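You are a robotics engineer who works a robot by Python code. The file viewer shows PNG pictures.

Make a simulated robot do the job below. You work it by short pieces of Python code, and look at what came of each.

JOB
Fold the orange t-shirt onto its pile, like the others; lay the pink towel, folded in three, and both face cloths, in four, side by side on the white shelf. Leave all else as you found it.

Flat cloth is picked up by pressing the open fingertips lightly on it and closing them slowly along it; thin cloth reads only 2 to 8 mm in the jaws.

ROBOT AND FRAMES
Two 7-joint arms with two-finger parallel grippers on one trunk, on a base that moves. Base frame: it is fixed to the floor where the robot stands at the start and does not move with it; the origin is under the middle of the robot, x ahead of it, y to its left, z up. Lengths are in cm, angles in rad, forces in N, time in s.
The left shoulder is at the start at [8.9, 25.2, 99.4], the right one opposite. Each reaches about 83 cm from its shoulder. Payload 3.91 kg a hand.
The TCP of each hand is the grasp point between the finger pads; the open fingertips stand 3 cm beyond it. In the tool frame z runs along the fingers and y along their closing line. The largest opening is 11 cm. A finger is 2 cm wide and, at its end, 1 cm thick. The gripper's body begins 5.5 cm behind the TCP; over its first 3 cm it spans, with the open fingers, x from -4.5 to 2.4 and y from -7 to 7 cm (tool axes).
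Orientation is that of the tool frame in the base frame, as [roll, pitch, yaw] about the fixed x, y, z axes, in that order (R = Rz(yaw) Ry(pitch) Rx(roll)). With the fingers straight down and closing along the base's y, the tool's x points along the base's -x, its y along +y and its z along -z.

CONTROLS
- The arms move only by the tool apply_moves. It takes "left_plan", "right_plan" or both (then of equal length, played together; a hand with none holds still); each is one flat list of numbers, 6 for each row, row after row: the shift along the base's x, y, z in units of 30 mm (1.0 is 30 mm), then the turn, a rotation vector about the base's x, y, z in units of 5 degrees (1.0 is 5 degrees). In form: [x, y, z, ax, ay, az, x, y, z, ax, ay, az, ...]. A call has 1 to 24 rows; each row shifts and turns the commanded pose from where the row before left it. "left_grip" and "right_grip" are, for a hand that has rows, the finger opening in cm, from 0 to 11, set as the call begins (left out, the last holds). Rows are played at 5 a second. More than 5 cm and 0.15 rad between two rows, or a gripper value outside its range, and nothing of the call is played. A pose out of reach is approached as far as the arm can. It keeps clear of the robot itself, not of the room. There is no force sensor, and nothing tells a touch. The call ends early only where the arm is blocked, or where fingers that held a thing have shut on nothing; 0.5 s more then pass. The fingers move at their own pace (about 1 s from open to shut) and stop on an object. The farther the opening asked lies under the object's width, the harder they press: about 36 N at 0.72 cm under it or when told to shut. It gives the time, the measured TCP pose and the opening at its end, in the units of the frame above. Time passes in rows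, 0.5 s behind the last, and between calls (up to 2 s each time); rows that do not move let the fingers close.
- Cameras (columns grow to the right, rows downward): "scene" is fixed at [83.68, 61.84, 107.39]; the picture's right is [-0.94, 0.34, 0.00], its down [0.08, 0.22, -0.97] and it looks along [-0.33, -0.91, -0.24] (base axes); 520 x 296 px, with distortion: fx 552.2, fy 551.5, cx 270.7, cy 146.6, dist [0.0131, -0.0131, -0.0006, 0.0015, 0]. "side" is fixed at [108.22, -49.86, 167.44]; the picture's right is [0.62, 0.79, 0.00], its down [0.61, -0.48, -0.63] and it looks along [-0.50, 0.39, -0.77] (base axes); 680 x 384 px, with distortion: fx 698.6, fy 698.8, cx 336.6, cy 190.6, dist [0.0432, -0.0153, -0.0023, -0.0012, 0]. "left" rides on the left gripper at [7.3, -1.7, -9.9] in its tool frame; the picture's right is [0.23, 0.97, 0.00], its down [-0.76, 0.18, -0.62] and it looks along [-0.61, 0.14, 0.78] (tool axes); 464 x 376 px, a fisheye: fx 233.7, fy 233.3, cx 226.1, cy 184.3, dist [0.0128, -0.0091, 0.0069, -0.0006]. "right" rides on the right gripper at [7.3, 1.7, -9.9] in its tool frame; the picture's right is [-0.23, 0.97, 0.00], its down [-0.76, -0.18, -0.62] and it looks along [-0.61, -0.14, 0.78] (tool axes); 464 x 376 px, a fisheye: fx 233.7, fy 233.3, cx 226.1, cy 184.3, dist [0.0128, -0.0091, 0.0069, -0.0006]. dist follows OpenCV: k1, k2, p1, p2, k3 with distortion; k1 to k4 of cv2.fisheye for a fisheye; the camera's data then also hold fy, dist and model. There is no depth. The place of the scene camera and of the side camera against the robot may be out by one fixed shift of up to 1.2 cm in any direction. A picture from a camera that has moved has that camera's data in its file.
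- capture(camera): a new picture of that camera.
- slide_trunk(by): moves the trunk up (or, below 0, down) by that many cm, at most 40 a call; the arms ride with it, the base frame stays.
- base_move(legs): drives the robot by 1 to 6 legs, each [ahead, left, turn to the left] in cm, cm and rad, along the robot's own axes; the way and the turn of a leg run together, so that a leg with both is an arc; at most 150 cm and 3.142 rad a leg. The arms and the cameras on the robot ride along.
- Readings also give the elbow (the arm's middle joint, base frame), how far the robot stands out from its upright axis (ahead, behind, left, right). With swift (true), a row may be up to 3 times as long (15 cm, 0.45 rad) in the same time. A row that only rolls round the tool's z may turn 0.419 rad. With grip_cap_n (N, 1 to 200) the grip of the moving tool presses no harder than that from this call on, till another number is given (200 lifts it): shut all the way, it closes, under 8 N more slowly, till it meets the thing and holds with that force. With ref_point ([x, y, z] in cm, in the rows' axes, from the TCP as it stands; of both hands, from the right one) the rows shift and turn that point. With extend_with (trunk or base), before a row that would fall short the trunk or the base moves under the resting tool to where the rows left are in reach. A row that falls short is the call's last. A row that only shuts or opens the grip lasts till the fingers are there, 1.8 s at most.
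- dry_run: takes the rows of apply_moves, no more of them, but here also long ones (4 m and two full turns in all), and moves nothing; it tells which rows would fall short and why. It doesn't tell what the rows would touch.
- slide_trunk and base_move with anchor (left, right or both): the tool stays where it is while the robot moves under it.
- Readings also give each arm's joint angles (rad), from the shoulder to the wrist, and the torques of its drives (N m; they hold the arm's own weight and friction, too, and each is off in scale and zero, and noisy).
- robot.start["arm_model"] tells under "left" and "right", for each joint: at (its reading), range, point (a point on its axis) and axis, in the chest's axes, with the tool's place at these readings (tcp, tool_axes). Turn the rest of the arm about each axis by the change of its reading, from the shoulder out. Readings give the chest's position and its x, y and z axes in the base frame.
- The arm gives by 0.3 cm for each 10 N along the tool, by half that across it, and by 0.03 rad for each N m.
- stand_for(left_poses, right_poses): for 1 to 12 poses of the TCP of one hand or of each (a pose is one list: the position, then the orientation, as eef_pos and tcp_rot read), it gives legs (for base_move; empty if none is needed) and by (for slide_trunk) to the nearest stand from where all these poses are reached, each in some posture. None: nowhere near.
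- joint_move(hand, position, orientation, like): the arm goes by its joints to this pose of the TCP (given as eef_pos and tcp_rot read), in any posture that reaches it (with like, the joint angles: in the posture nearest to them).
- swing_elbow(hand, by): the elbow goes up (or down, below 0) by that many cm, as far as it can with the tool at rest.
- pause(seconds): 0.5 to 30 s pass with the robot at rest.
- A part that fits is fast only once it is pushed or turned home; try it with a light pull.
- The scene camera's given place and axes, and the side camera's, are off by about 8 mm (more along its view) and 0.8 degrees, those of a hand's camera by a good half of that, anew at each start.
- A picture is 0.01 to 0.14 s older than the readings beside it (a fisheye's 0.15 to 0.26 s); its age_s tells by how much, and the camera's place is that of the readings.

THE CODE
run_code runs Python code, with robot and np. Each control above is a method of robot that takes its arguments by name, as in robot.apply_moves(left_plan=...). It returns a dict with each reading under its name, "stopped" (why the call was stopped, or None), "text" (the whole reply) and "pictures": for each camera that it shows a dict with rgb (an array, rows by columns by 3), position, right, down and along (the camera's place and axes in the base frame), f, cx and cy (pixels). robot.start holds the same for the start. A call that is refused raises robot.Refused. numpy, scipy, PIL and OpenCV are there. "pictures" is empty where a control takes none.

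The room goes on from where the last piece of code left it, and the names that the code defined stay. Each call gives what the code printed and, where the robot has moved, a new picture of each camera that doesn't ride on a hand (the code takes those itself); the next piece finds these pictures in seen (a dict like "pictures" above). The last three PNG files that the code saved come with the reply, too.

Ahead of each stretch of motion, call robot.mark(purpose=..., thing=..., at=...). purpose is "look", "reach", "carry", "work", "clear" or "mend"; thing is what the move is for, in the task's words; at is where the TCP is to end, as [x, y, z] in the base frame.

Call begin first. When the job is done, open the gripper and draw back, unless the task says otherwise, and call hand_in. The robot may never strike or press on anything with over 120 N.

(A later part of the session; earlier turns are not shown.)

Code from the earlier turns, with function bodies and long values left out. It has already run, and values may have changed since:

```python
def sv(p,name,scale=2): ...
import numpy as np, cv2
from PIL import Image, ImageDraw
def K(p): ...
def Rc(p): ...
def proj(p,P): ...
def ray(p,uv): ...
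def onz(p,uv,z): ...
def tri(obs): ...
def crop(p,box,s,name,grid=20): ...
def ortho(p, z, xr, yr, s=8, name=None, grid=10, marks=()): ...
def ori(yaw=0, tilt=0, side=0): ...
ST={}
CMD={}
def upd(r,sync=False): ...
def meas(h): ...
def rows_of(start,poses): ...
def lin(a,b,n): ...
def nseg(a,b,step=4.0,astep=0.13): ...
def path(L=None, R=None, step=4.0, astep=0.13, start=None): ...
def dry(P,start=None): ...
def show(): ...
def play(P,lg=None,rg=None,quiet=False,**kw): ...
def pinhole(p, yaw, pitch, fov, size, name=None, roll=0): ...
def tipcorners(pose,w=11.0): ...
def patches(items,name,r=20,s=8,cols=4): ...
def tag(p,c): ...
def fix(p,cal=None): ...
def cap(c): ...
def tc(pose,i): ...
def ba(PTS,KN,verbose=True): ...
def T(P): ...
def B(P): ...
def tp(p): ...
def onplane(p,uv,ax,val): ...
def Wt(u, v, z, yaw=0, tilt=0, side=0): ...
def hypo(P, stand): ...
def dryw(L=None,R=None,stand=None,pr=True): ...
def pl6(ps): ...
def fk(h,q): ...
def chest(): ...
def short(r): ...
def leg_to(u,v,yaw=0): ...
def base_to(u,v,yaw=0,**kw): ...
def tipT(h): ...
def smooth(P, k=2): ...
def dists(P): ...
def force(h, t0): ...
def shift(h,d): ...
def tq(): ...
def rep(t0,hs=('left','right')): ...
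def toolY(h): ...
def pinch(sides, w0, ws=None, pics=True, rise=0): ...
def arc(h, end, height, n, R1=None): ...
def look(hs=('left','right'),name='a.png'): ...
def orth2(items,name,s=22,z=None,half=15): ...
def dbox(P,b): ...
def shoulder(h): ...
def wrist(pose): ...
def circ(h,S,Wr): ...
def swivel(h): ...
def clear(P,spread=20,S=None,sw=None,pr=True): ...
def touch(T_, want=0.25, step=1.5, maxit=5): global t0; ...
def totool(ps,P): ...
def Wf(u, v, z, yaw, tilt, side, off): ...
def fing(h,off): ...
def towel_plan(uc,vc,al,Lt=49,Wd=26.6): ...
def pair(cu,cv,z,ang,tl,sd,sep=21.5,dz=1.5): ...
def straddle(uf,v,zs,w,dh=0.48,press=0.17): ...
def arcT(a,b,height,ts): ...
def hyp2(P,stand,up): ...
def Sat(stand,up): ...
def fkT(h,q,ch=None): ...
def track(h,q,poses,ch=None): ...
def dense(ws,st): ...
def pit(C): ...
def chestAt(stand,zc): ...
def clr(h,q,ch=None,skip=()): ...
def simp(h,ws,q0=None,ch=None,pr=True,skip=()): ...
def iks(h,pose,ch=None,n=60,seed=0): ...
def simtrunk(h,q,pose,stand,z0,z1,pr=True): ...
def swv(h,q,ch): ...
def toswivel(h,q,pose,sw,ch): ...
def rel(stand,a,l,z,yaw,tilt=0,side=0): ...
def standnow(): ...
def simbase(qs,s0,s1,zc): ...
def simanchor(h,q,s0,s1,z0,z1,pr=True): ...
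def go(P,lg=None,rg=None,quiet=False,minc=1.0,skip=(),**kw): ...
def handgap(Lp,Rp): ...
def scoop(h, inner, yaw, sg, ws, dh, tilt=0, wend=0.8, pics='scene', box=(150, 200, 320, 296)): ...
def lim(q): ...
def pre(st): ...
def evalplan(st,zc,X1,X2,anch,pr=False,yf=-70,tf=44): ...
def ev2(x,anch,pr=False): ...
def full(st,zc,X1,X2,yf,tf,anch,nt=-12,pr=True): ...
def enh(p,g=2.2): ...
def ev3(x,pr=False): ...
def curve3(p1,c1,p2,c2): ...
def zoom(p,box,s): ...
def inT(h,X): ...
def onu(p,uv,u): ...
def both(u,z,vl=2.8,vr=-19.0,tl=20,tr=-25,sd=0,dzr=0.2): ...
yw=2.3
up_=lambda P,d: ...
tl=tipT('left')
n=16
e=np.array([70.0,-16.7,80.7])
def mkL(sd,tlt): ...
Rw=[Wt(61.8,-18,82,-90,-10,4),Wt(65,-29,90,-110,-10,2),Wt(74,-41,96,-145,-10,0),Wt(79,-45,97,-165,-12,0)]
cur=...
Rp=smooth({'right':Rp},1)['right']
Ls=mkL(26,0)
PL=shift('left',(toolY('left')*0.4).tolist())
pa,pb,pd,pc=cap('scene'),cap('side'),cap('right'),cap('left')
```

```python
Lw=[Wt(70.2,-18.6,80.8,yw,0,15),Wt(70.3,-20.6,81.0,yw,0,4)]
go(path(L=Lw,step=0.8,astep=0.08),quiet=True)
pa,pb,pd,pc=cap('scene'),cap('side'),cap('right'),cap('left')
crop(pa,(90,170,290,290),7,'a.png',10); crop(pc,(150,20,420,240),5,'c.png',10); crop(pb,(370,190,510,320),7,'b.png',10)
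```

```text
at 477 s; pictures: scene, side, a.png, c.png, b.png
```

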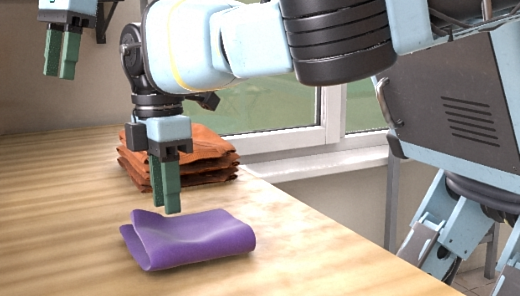

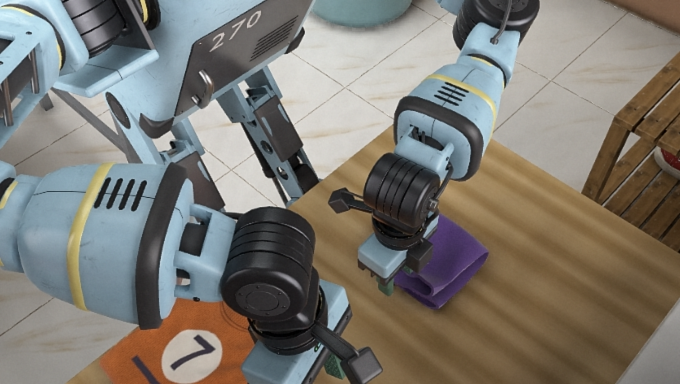

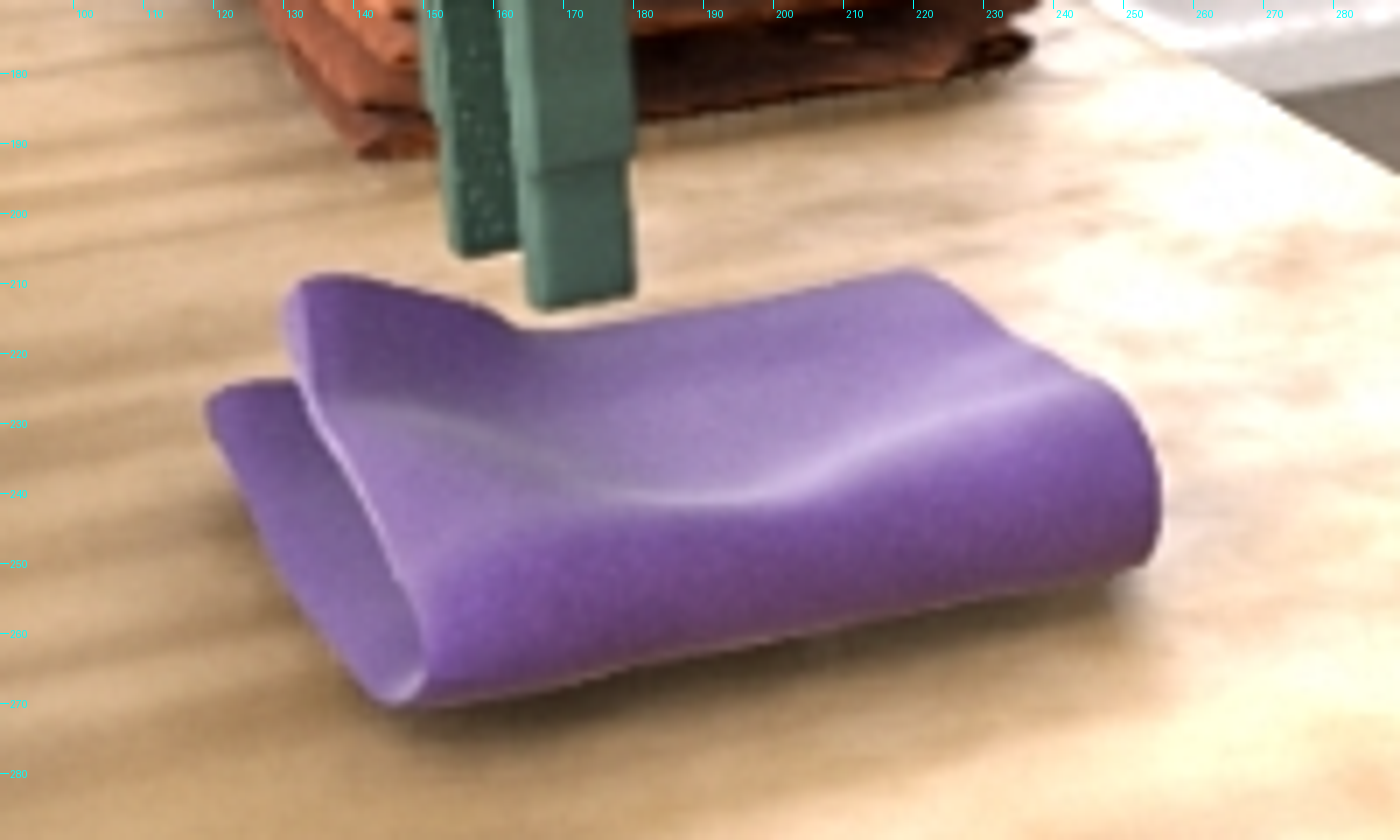

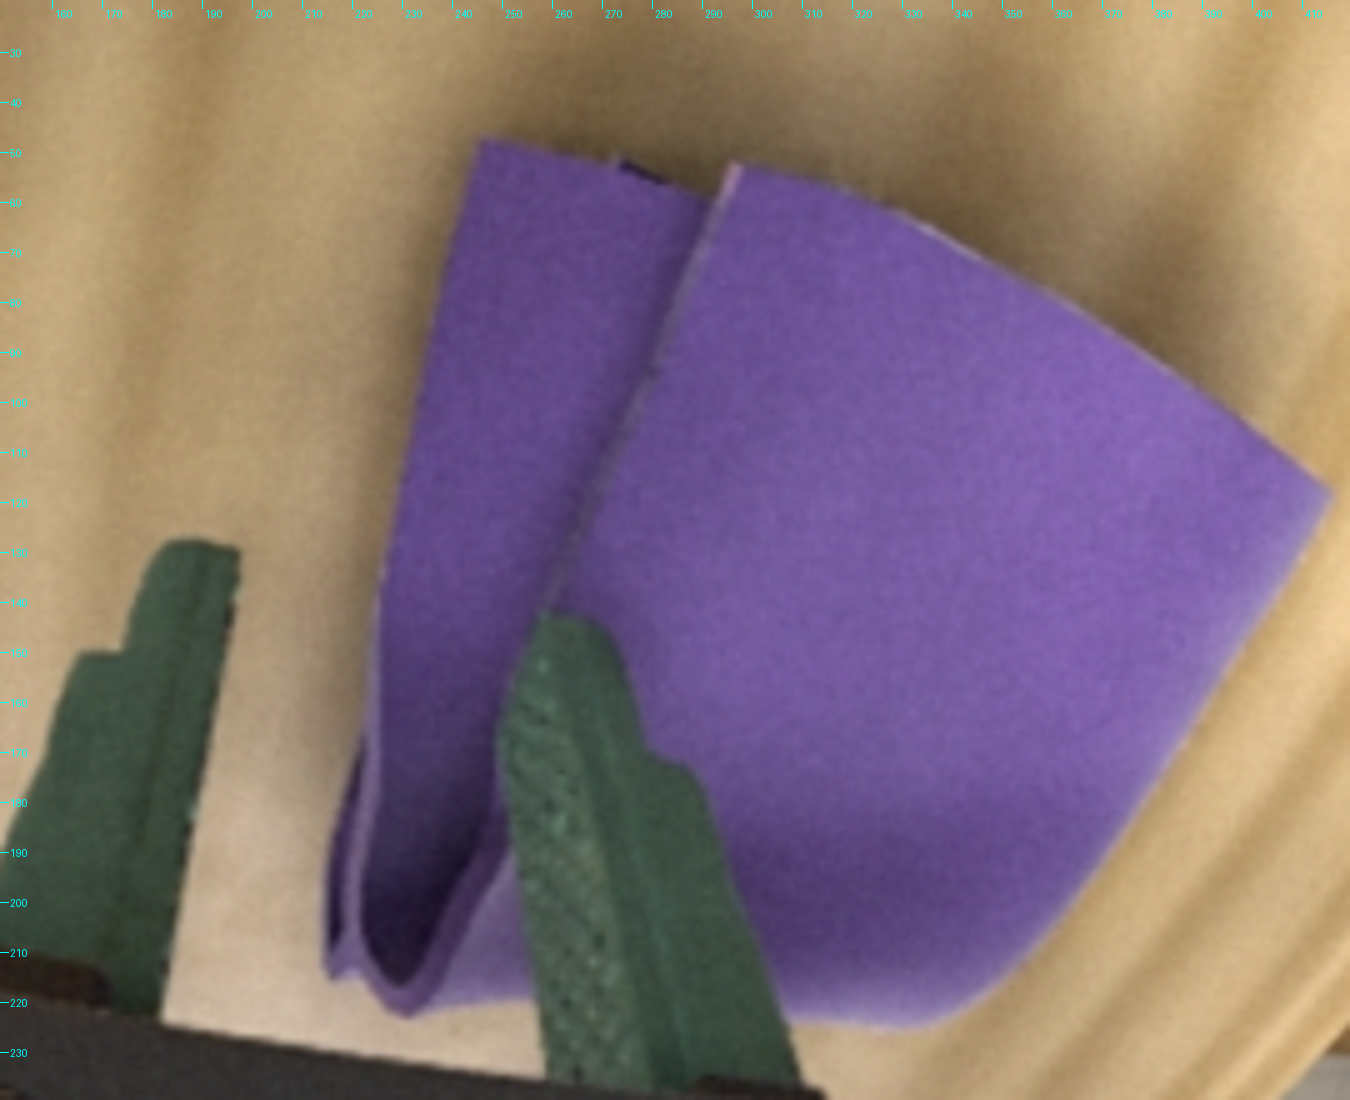

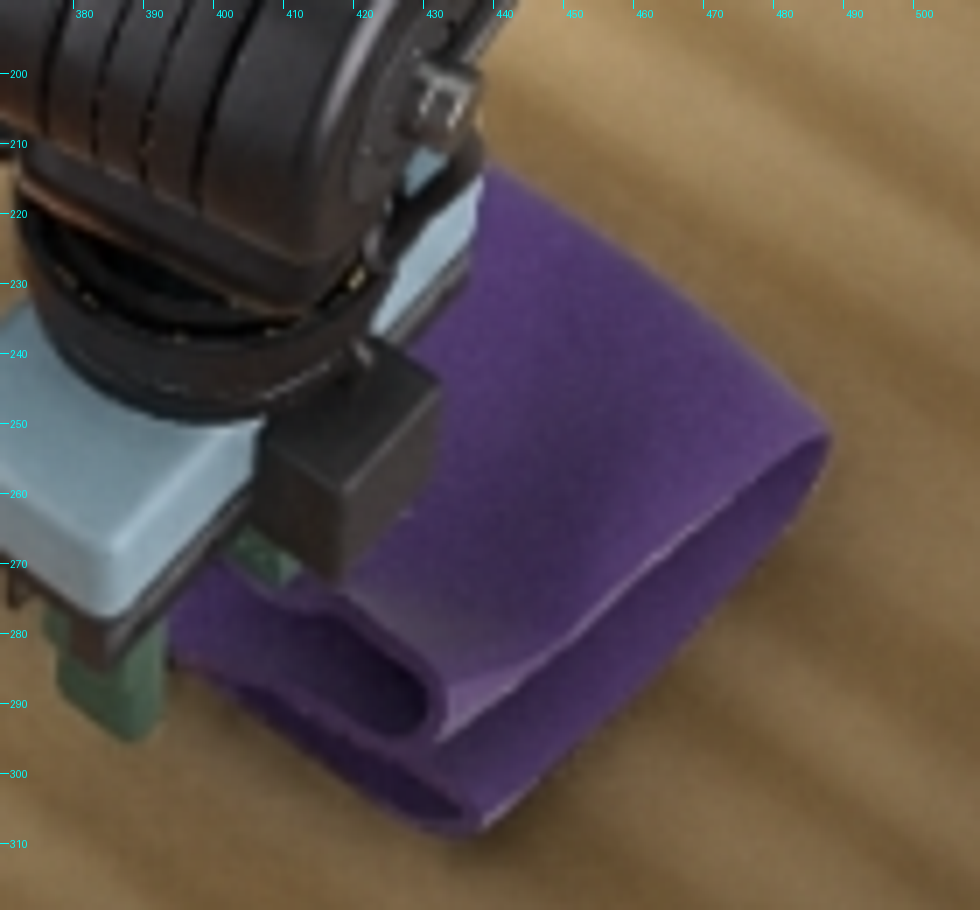

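```python
a_,b_,c_,d_=map(tp,(pa,pb,pc,pd))
Image.fromarray(np.hstack([np.array(ortho(p,79.3,(58,82),(-25,-1),24,grid=5)) for p in (b_,c_)])).save('a.png')
print('top near corner',tri([(a_,(218,207.5)),(c_,(297,52.5))]))
print('3rd near corner',onz(c_,(245.5,47.5),79.2).round(1))
print('top far corner',tri([(a_,(132,210)),(b_,(432,291))]),tri([(c_,(231,222)),(b_,(432,291))]))
print('loop near',tri([(a_,(252,230)),(c_,(415,117))]),onz(a_,(253,250),78.2).round(1),onz(a_,(146,270),78.2).round(1))
print('fold far',tri([(a_,(148,266)),(b_,(487,252))]))
```

```text
top near corner (array([ 63.55, -18.26,  80.33]), array([0.21, 0.21]))
3rd near corner [[ 64.1 -20.9  79.2]]
top far corner (array([ 75.73, -19.7 ,  81.63]), array([0.12, 0.12])) (array([ 75.62, -19.14,  81.8 ]), array([0.54, 0.54]))
loop near (array([63.61, -7.34, 80.94]), array([0.14, 0.14])) [[63.7 -7.2 78.2]] [[77.4 -8.1 78.2]]
fold far (array([77.01, -7.38, 79.14]), array([0.38, 0.38]))
at 477 s; pictures: a.png
```

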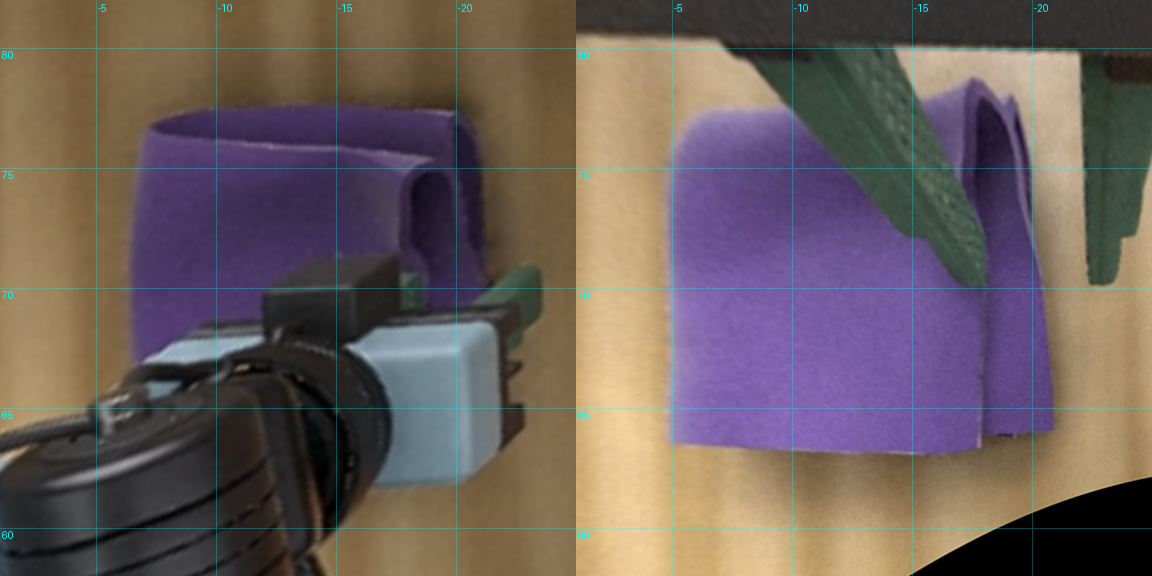

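```python
qn=np.array(ST['right_joint angles']); sN=standnow(); print(sN)
for tlt in (-10,-18,-25):
    inn=np.array([70.2,-11.3,79.5]); al=np.degrees(np.arcsin(1.43/6.2)); Gp=Wf(*inn,-178,tlt,al,3.1)
    qs,w,e_=simp('right',[Wt(72,-22,92,-175,tlt,6),up_(Gp,3),Gp,Wt(70.2,-10,79.2,-178,tlt,23),Wt(71,-14,88,-178,tlt,15),Wt(74,-24,104,-180,tlt,10),Wt(76,-32,117,-180,tlt,10)],pr=False); print(tlt,qs[2].round(2),qs[3].round(2),qs[-1].round(2),w,round(e_,1))
    q,ps=simtrunk('right',qs[-1],Wt(76,-32,117,-180,tlt,10),sN,115.3,126.2)
    for st in [(29.5,-42,0),(29.5,-36,0),(29.5,-36,-8),(29,-32,-12),(29,-38,-12)]:
        cb=simbase({'right':q},sN,st,126.2); ch=chestAt(st,126.2)
        qs2,w,e_=simp('right',[Wt(81.8,-75,127.5,-180,tlt,10),Wt(81.8,-91,126.5,-180,tlt,13),Wt(81.8,-88.5,122.8,-180,tlt,16),Wt(81.8,-83,117.3,-180,tlt,21),Wt(81.8,-77.8,113.6,-180,tlt,25)],q,ch,False)
        print('   ',st,cb,w,round(e_,1),qs2[1].round(2),round(min(lim(a) for a in qs2),2))
```

```text
(23.377354267913656, -11.772689048490973, -0.058590868168474586)
-10 [ 2.11 -0.14 -2.13  1.45 -1.6   1.25  1.59] [ 2.11 -0.22 -2.17  1.38 -1.54  1.38  1.57] [ 2.74  0.54 -1.87  1.56 -1.22  1.72  0.94] (5.3, 'elbow', 'towel') 0.0
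  trunk 126.2 [ 2.38  0.42 -1.98  1.31 -1.2   1.65  0.78] elb [ 49. -48. 145.] (20.6, 'elbow', 'towel')
    (29.5, -42, 0) (13.8, 'elbow', 'wall') (0.8, 'elbow', 'wall') 0.0 [ 2.42  0.87 -2.12  1.22 -1.43  1.65  0.24] 0.35
    (29.5, -36, 0) (15.4, 'hand', 'back') (4.5, 'hand', 'towel') 0.0 [ 2.4   0.9  -2.13  1.06 -1.45  1.64  0.06] 0.34
    (29.5, -36, -8) (16.6, 'elbow', 'wall') (4.5, 'hand', 'towel') 0.0 [ 2.26  0.64 -2.07  0.8  -1.38  1.6  -0.05] 0.38
    (29, -32, -12) (19.3, 'elbow', 'wall') (4.5, 'hand', 'towel') 0.7 [ 2.08  0.4  -1.83  0.27 -1.53  1.64 -0.36] 0.24
    (29, -38, -12) (13.3, 'elbow', 'wall') (4.5, 'hand', 'towel') 0.0 [ 2.19  0.47 -2.03  0.66 -1.34  1.6  -0.09] 0.39
-18 [ 2.1  -0.14 -2.13  1.55 -1.78  1.27  1.77] [ 2.1  -0.21 -2.16  1.47 -1.7   1.41  1.75] [ 2.75  0.6  -1.84  1.69 -1.33  1.65  1.04] (5.3, 'elbow', 'towel') 0.0
  trunk 126.2 [ 2.4   0.49 -1.96  1.47 -1.31  1.56  0.9 ] elb [ 48. -50. 145.] (19.4, 'elbow', 'towel')
    (29.5, -42, 0) (11.7, 'elbow', 'wall') (-1.3, 'elbow', 'wall') 0.0 [ 2.46  0.97 -2.09  1.38 -1.51  1.56  0.34] 0.38
    (29.5, -36, 0) (17.2, 'hand', 'back') (3.6, 'elbow', 'wall') 0.0 [ 2.44  1.01 -2.1   1.24 -1.53  1.54  0.17] 0.36
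    (29.5, -36, -8) (14.6, 'elbow', 'wall') (3.7, 'hand', 'towel') 0.0 [ 2.3   0.77 -2.03  1.04 -1.44  1.48  0.08] 0.41
    (29, -32, -12) (17.4, 'elbow', 'wall') (3.7, 'hand', 'towel') 0.0 [ 2.18  0.6  -1.99  0.68 -1.39  1.46 -0.15] 0.42
    (29, -38, -12) (11.4, 'elbow', 'wall') (3.7, 'hand', 'towel') 0.0 [ 2.24  0.62 -1.99  0.94 -1.41  1.46  0.08] 0.44
-25 [ 2.08 -0.14 -2.12  1.61 -1.94  1.33  1.9 ] [ 2.08 -0.21 -2.15  1.53 -1.85  1.46  1.88] [ 2.75  0.64 -1.81  1.81 -1.44  1.61  1.13] (4.6, 'hand', 'table') 0.0
  trunk 126.2 [ 2.41  0.54 -1.94  1.6  -1.43  1.5   1.  ] elb [ 47. -52. 145.] (18.3, 'elbow', 'towel')
    (29.5, -42, 0) (10.1, 'elbow', 'wall') (-2.9, 'elbow', 'wall') 0.0 [ 2.47  1.06 -2.06  1.51 -1.6   1.48  0.42] 0.4
    (29.5, -36, 0) (16.1, 'elbow', 'wall') (2.0, 'elbow', 'wall') 0.0 [ 2.46  1.1  -2.06  1.37 -1.61  1.47  0.25] 0.39
    (29.5, -36, -8) (13.1, 'elbow', 'wall') (3.0, 'hand', 'towel') 0.0 [ 2.32  0.87 -2.    1.2  -1.52  1.38  0.18] 0.43
    (29, -32, -12) (16.0, 'elbow', 'wall') (3.0, 'hand', 'towel') 0.0 [ 2.22  0.73 -1.95  0.92 -1.46  1.35 -0.01] 0.44
    (29, -38, -12) (10.0, 'elbow', 'wall') (3.0, 'hand', 'towel') 0.0 [ 2.26  0.73 -1.96  1.12 -1.49  1.36  0.19] 0.46
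at 477 s; pictures: none, as the robot has not moved
```

```python
tlt=-14; ywR=-178; w0=5.2; dhR=1.43
inn=np.array([70.1,-11.3,79.5]); al=np.degrees(np.arcsin(dhR/(w0+1))); Gp=Wf(*inn,ywR,tlt,al,w0/2+0.5)
hov=Wf(70.1,-9.4,83.2,ywR,tlt,al,w0/2+0.5)
Lw=[Wt(70,-20.5,85,yw,0,3),Wt(68.5,-4,93,-8,3,0),Wt(65.5,13,98,-25,6,0),Wt(63,22,100,-35,8,0),Wt(63,22,100,-35,8,0)]
Rw=[Wt(79,-45,97,-166,-12,0),Wt(77,-39,96,-172,-13,2),Wt(73.5,-24,92.5,-176,-14,7),Wt(70.8,-11,87,ywR,tlt,12),hov]
P=smooth(path(L=Lw,R=Rw,step=[2,3.2,3.2,2.6,1.6],astep=0.12),2)
print(len(P['left']),min(handgap(a,b) for a,b in zip(P['left'],P['right'])))
print(simp('left',P['left'],pr=False)[1:],simp('right',P['right'],pr=False)[1:])
endp=Wf(*inn,ywR,tlt,np.degrees(np.arcsin(0.4)),0.95)
print(short(dryw(P['left'][::2]+[P['left'][-1]]*3,P['right'][::2]+[hov,Gp,endp],pr=False)))
```

```text
26 14.74609725621294
((9.0, 'hand', 'pile'), 0.003735403918188096) ((5.1, 'elbow', 'towel'), 0.0017853497009220304)
ok
at 477 s; pictures: scene, side
```

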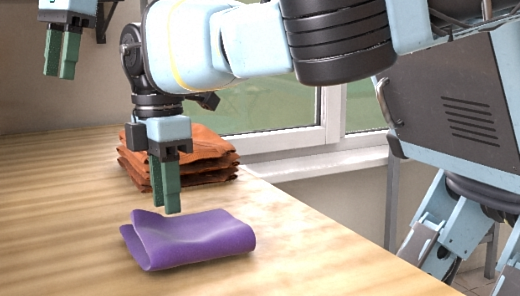

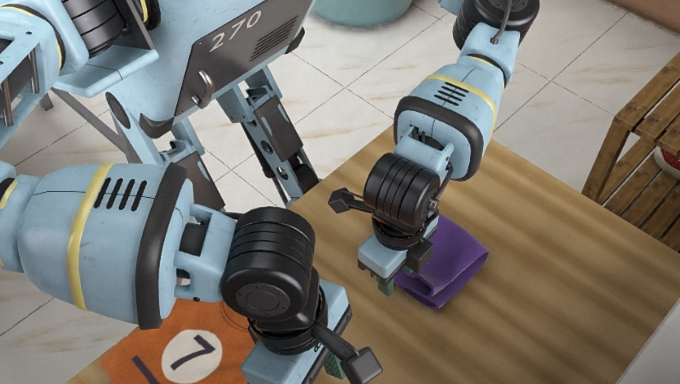

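```python
robot.mark(purpose='reach',thing='purple face cloth',at=Gp[0].tolist())
go(P,rg=w0)
pa,pb,pd=cap('scene'),cap('side'),cap('right')
a_,b_,d_=map(tp,(pa,pb,pd))
Image.fromarray(pd['rgb']).resize((1160,940),Image.BICUBIC).save('c.png')
Image.fromarray(np.hstack([np.array(ortho(d_,z,(58,82),(-25,-1),24,grid=5)) for z in (78.3,80.0)])).save('a.png'); print(d_['position'])
```

```text
left [ 58.95  30.84 102.97] err [ 0.04  0.01 -0.  ] aerr 0.002 w 3.58 q [1.972, 1.351, -1.264, 2.239, 1.684, -1.642, 0.286] elb [32.79, 50.59, 115.0]
right [69.56  4.16 85.26] err [ 0.01  0.06 -0.08] aerr 0.001 w 5.22 q [2.157, -0.169, -2.072, 1.482, -1.623, 1.306, 1.653] elb [65.08, -19.7, 117.49]
t 483.4 base [24.8, -8.37, 0.14] chest [29.02, -7.56, 115.46] out [53.0, 29.0, 64.0, 32.0] trunk [-40.7, 10.8]
[73.60454468 -5.63954837 95.33786644]
at 483 s; pictures: scene, side, c.png, a.png
```

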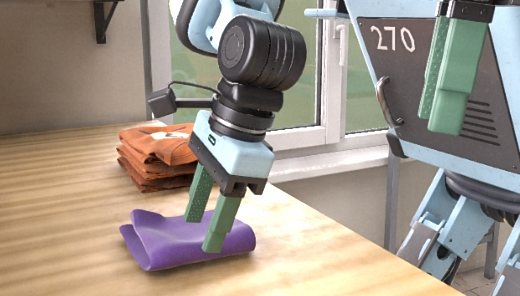

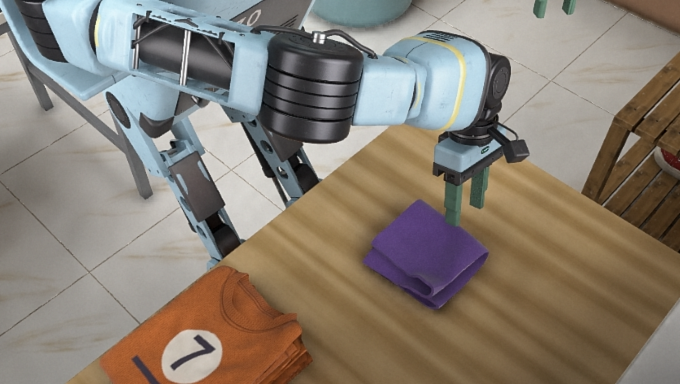

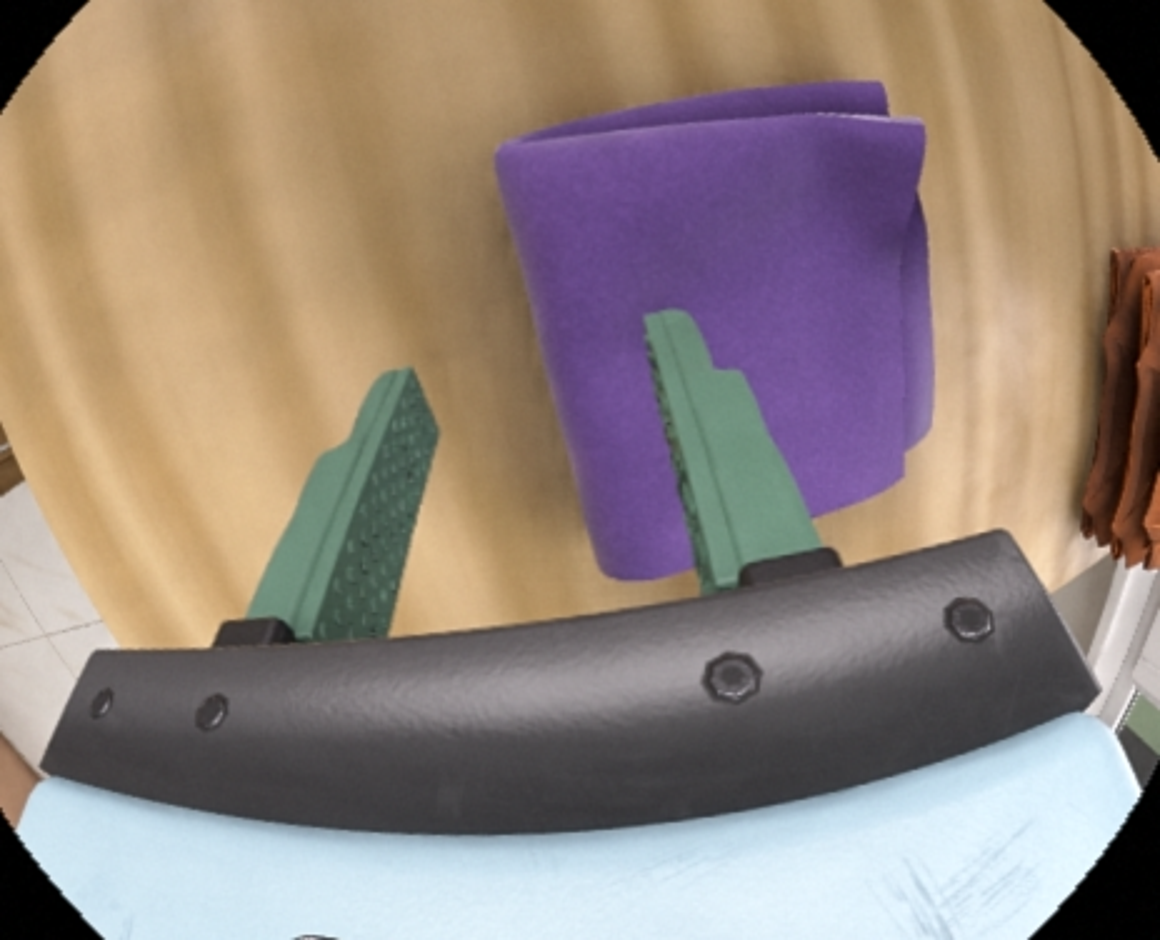

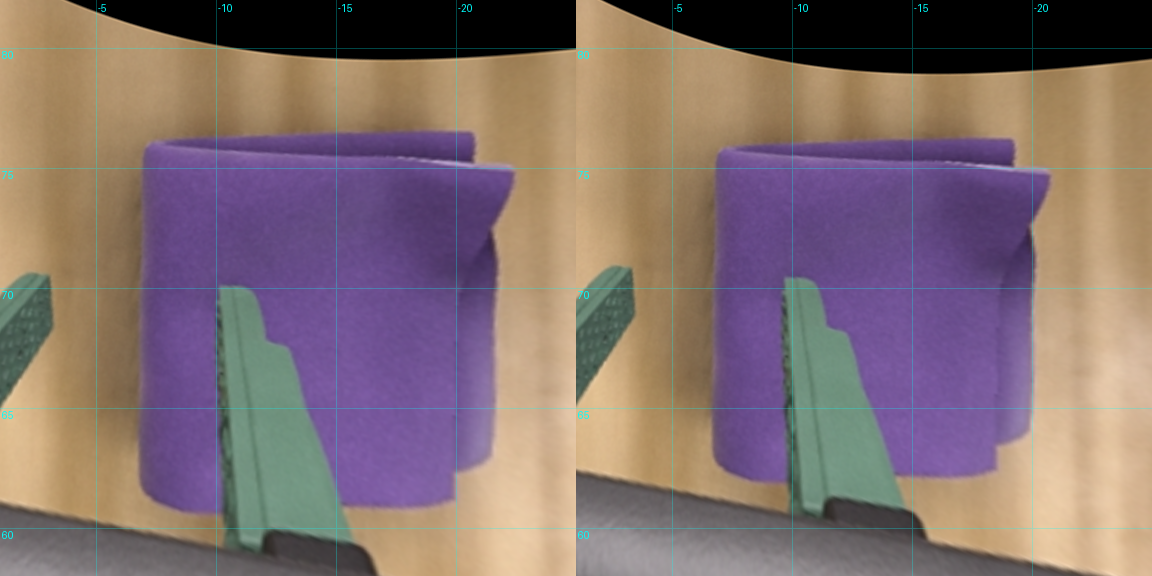

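```python
ywR=-180; inn=np.array([69.7,-11.8,79.45]); F_=lambda u,v,z: Wf(u,v,z,ywR,tlt,al,w0/2+0.5)
t0=tq()
go(path(R=[F_(69.7,-9.9,80.9),F_(69.7,-10.3,79.95),F_(69.7,-11.6,79.7),F_(*inn)],step=[1.2,0.6,0.5,0.5]),quiet=True,skip=('table',)); rep(t0,['right'])
pa,pb,pd=cap('scene'),cap('side'),cap('right')
crop(pa,(90,170,290,290),7,'a.png',10); Image.fromarray(pd['rgb']).resize((1160,940),Image.BICUBIC).save('c.png'); crop(pb,(350,180,510,320),7,'b.png',10)
```

```text
right tip [69.87 -8.57 78.99] dz 0.24 F [0.5 4.5 5.7] w 5.22;
at 485 s; pictures: scene, side, a.png, c.png, b.png
```

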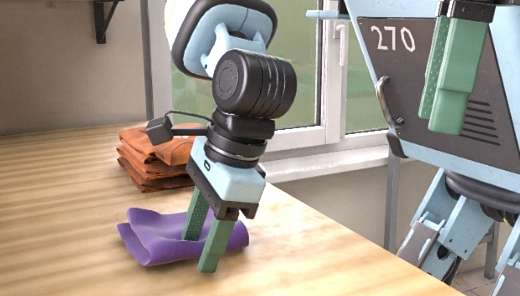

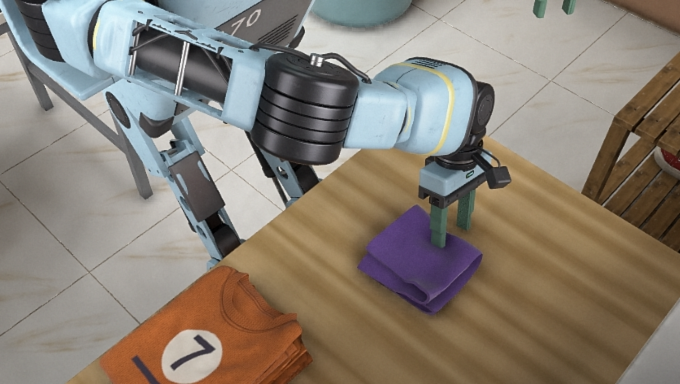

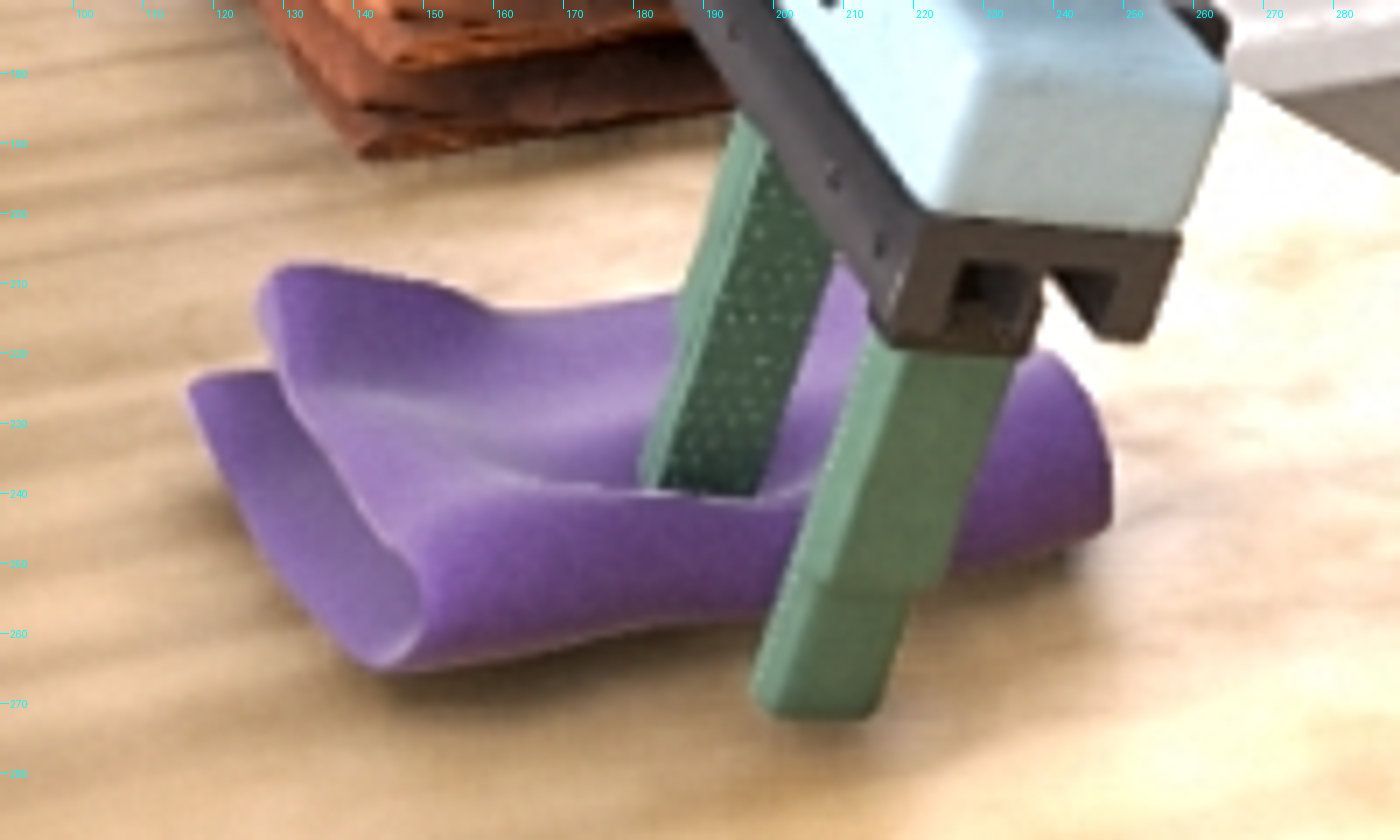

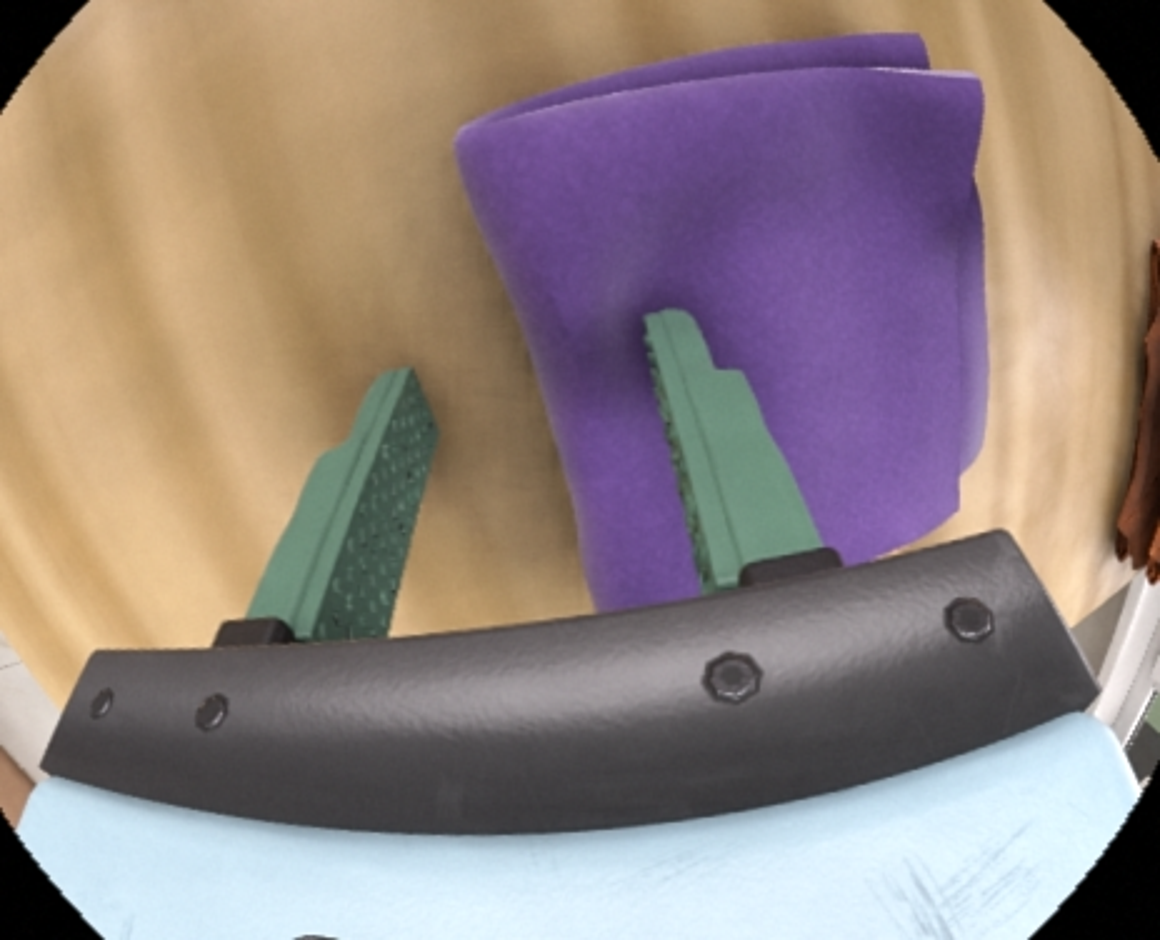

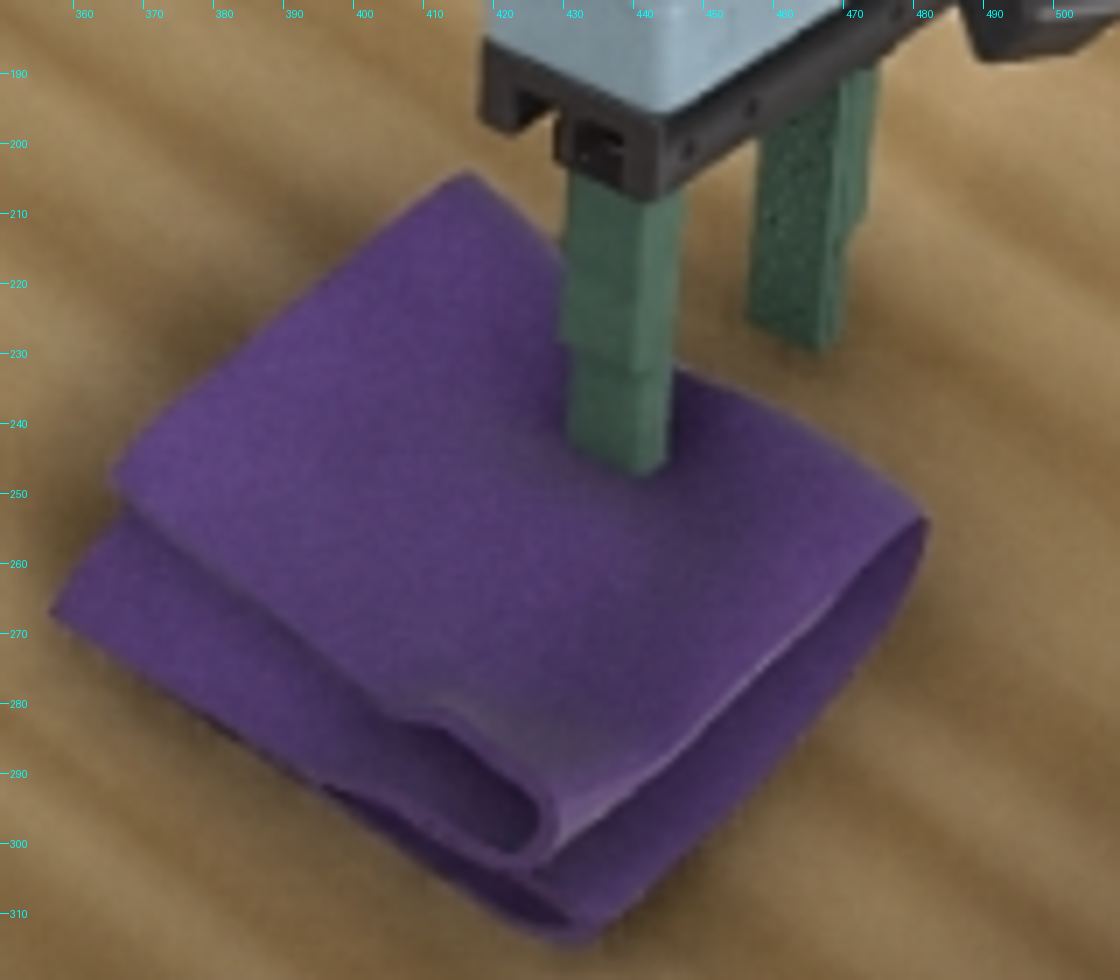

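```python
d_=tp(pd); print(onz(d_,(222,170),79).round(1),onz(d_,(183,58),79).round(1),onz(d_,(238,243),79.5).round(1))
inn=np.array([69.7,-13.5,79.5])
go(path(R=[F_(69.7,-11.8,81.3),F_(69.7,-13.5,81.4),F_(69.7,-13.5,80.2),F_(*inn)],step=[1.0,0.9,0.7,0.4]),quiet=True,skip=('table',)); rep(t0,['right'])
pa,pb,pd=cap('scene'),cap('side'),cap('right')
Image.fromarray(pd['rgb']).resize((928,752),Image.BICUBIC).save('c.png'); crop(pa,(90,170,290,290),6,'a.png',10)
```

```text
[[68.6 -8.6 79. ]] [[75.4 -8.4 79. ]] [[63.6 -8.2 79.5]]
  right tip [ 69.87 -10.49  79.  ] dz 0.19 F [-1.8 -3.5 10.3] w 5.18;
at 487 s; pictures: scene, side, c.png, a.png
```

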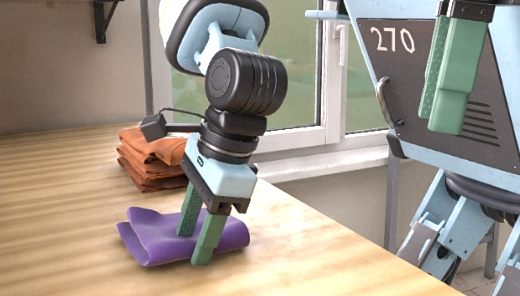

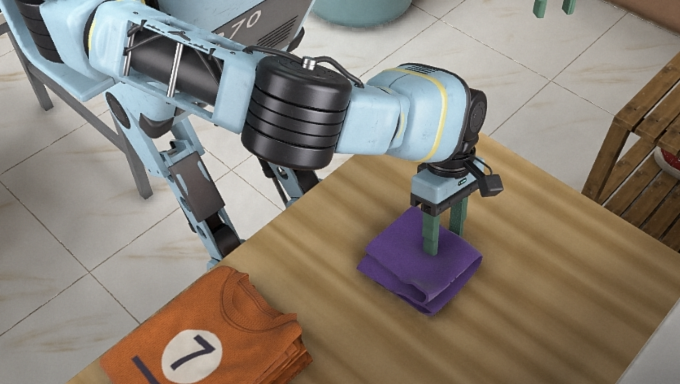

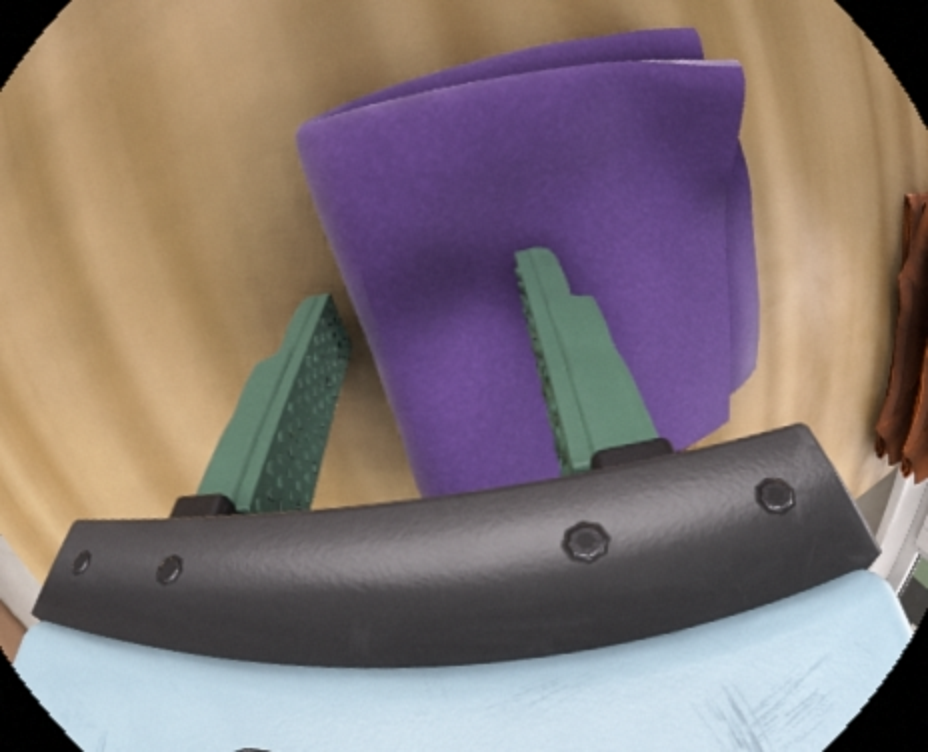

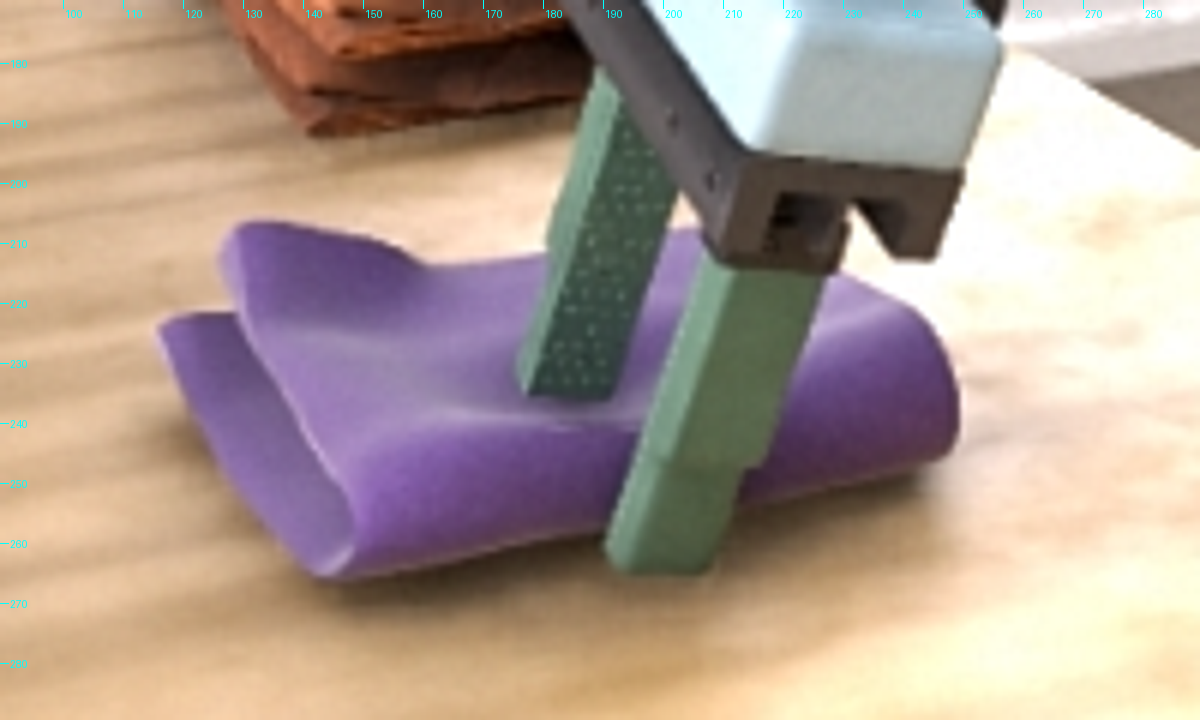

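```python
robot.mark(purpose='work',thing='purple face cloth',at=Wf(*inn,ywR,tlt,23.6,0.95)[0].tolist())
scoop('right',inn,ywR,-1,[4.3,3.4,2.6,1.8,0],dhR,tilt=tlt,wend=0.9,pics='scene',box=(110,190,260,280))
pd=cap('right'); Image.fromarray(pd['rgb']).resize((928,752),Image.BICUBIC).save('c.png'); crop(cap('side'),(350,180,510,320),6,'b.png',10); print(ST['right_gripper_width'])
```

```text
right tip [ 69.88 -10.76  79.  ] dz 0.19 F [1.3 2.8 6.2] w 4.32;
  right tip [ 69.86 -11.23  79.03] dz 0.23 F [1.1 3.1 6.6] w 3.36;
  right tip [ 69.83 -11.58  79.04] dz 0.23 F [2.5 2.7 8.2] w 2.43;
STOPPED t: 490.6
left_eef_pos: [58.89, 30.81, 102.98]
left_tcp_rot: [-3.14, 0.141, 2.672]
left_gripper_width: 3.58
left_joint angles: [1.977, 1.353, -1.26, 2.239, 1.688, -1.648, 0.288]
left_joint torques: [10.78, 0.76, 8.1, -1.06, 0.01, 0.08, -0.02]
left_elbow: [32.81, 50.59, 114.79]
right_eef_pos: [69.99, -1.04, 81.84]
right_tcp_rot: [2.728, -0.248, 0.147]
right_gripper_width: 1.73
right_joint angles: [2.093, -0.15, -2.142, 1.487, -1.667, 1.428, 1.705]
right_joint torques: [17.74, 0.76, 5.28, -1.33, -0.09, 0.44, 0.02]
right_elbow: [65.6, -20.31, 115.0]
right joints allow a turn about the tool's z of: [1.222, -4.712]
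trunk travel left (down, up): [-40.7, 10.7]
robot x, y, heading: [24.8, -8.37, 0.14]
stands out: [53.0, 29.0, 64.0, 32.0]
chest position: [29.06, -7.56, 115.29]
chest axes: [[0.8894, 0.125, -0.4397], [-0.1391, 0.9903, 0.0], [0.4354, 0.0612, 0.8982]]
stopped in row 1 (right hand): the held thing left the tool; the commanded pose is now the measured one
left [ 58.89  30.81 102.98] err [0. 0. 0.] aerr 0.000 w 3.58 q [1.977, 1.353, -1.26, 2.239, 1.688, -1.648, 0.288] elb [32.81, 50.59, 114.79]
right [69.99 -1.04 81.84] err [0. 0. 0.] aerr 0.000 w 1.73 q [2.093, -0.15, -2.142, 1.487, -1.667, 1.428, 1.705] elb [65.6, -20.31, 115.0]
t 490.6 base [24.8, -8.37, 0.14] chest [29.06, -7.56, 115.29] out [53.0, 29.0, 64.0, 32.0] trunk [-40.7, 10.7]
  right tip [ 69.81 -12.17  79.03] dz 0.08 F [2.  1.1 4.1] w 1.73;
  right tip [ 69.64 -12.56  79.4 ] dz 0.27 F [ 0.4 -1.4  9.6] w 0.93;
0.93
at 492 s; pictures: scene, side, p.png, c.png, b.png
```

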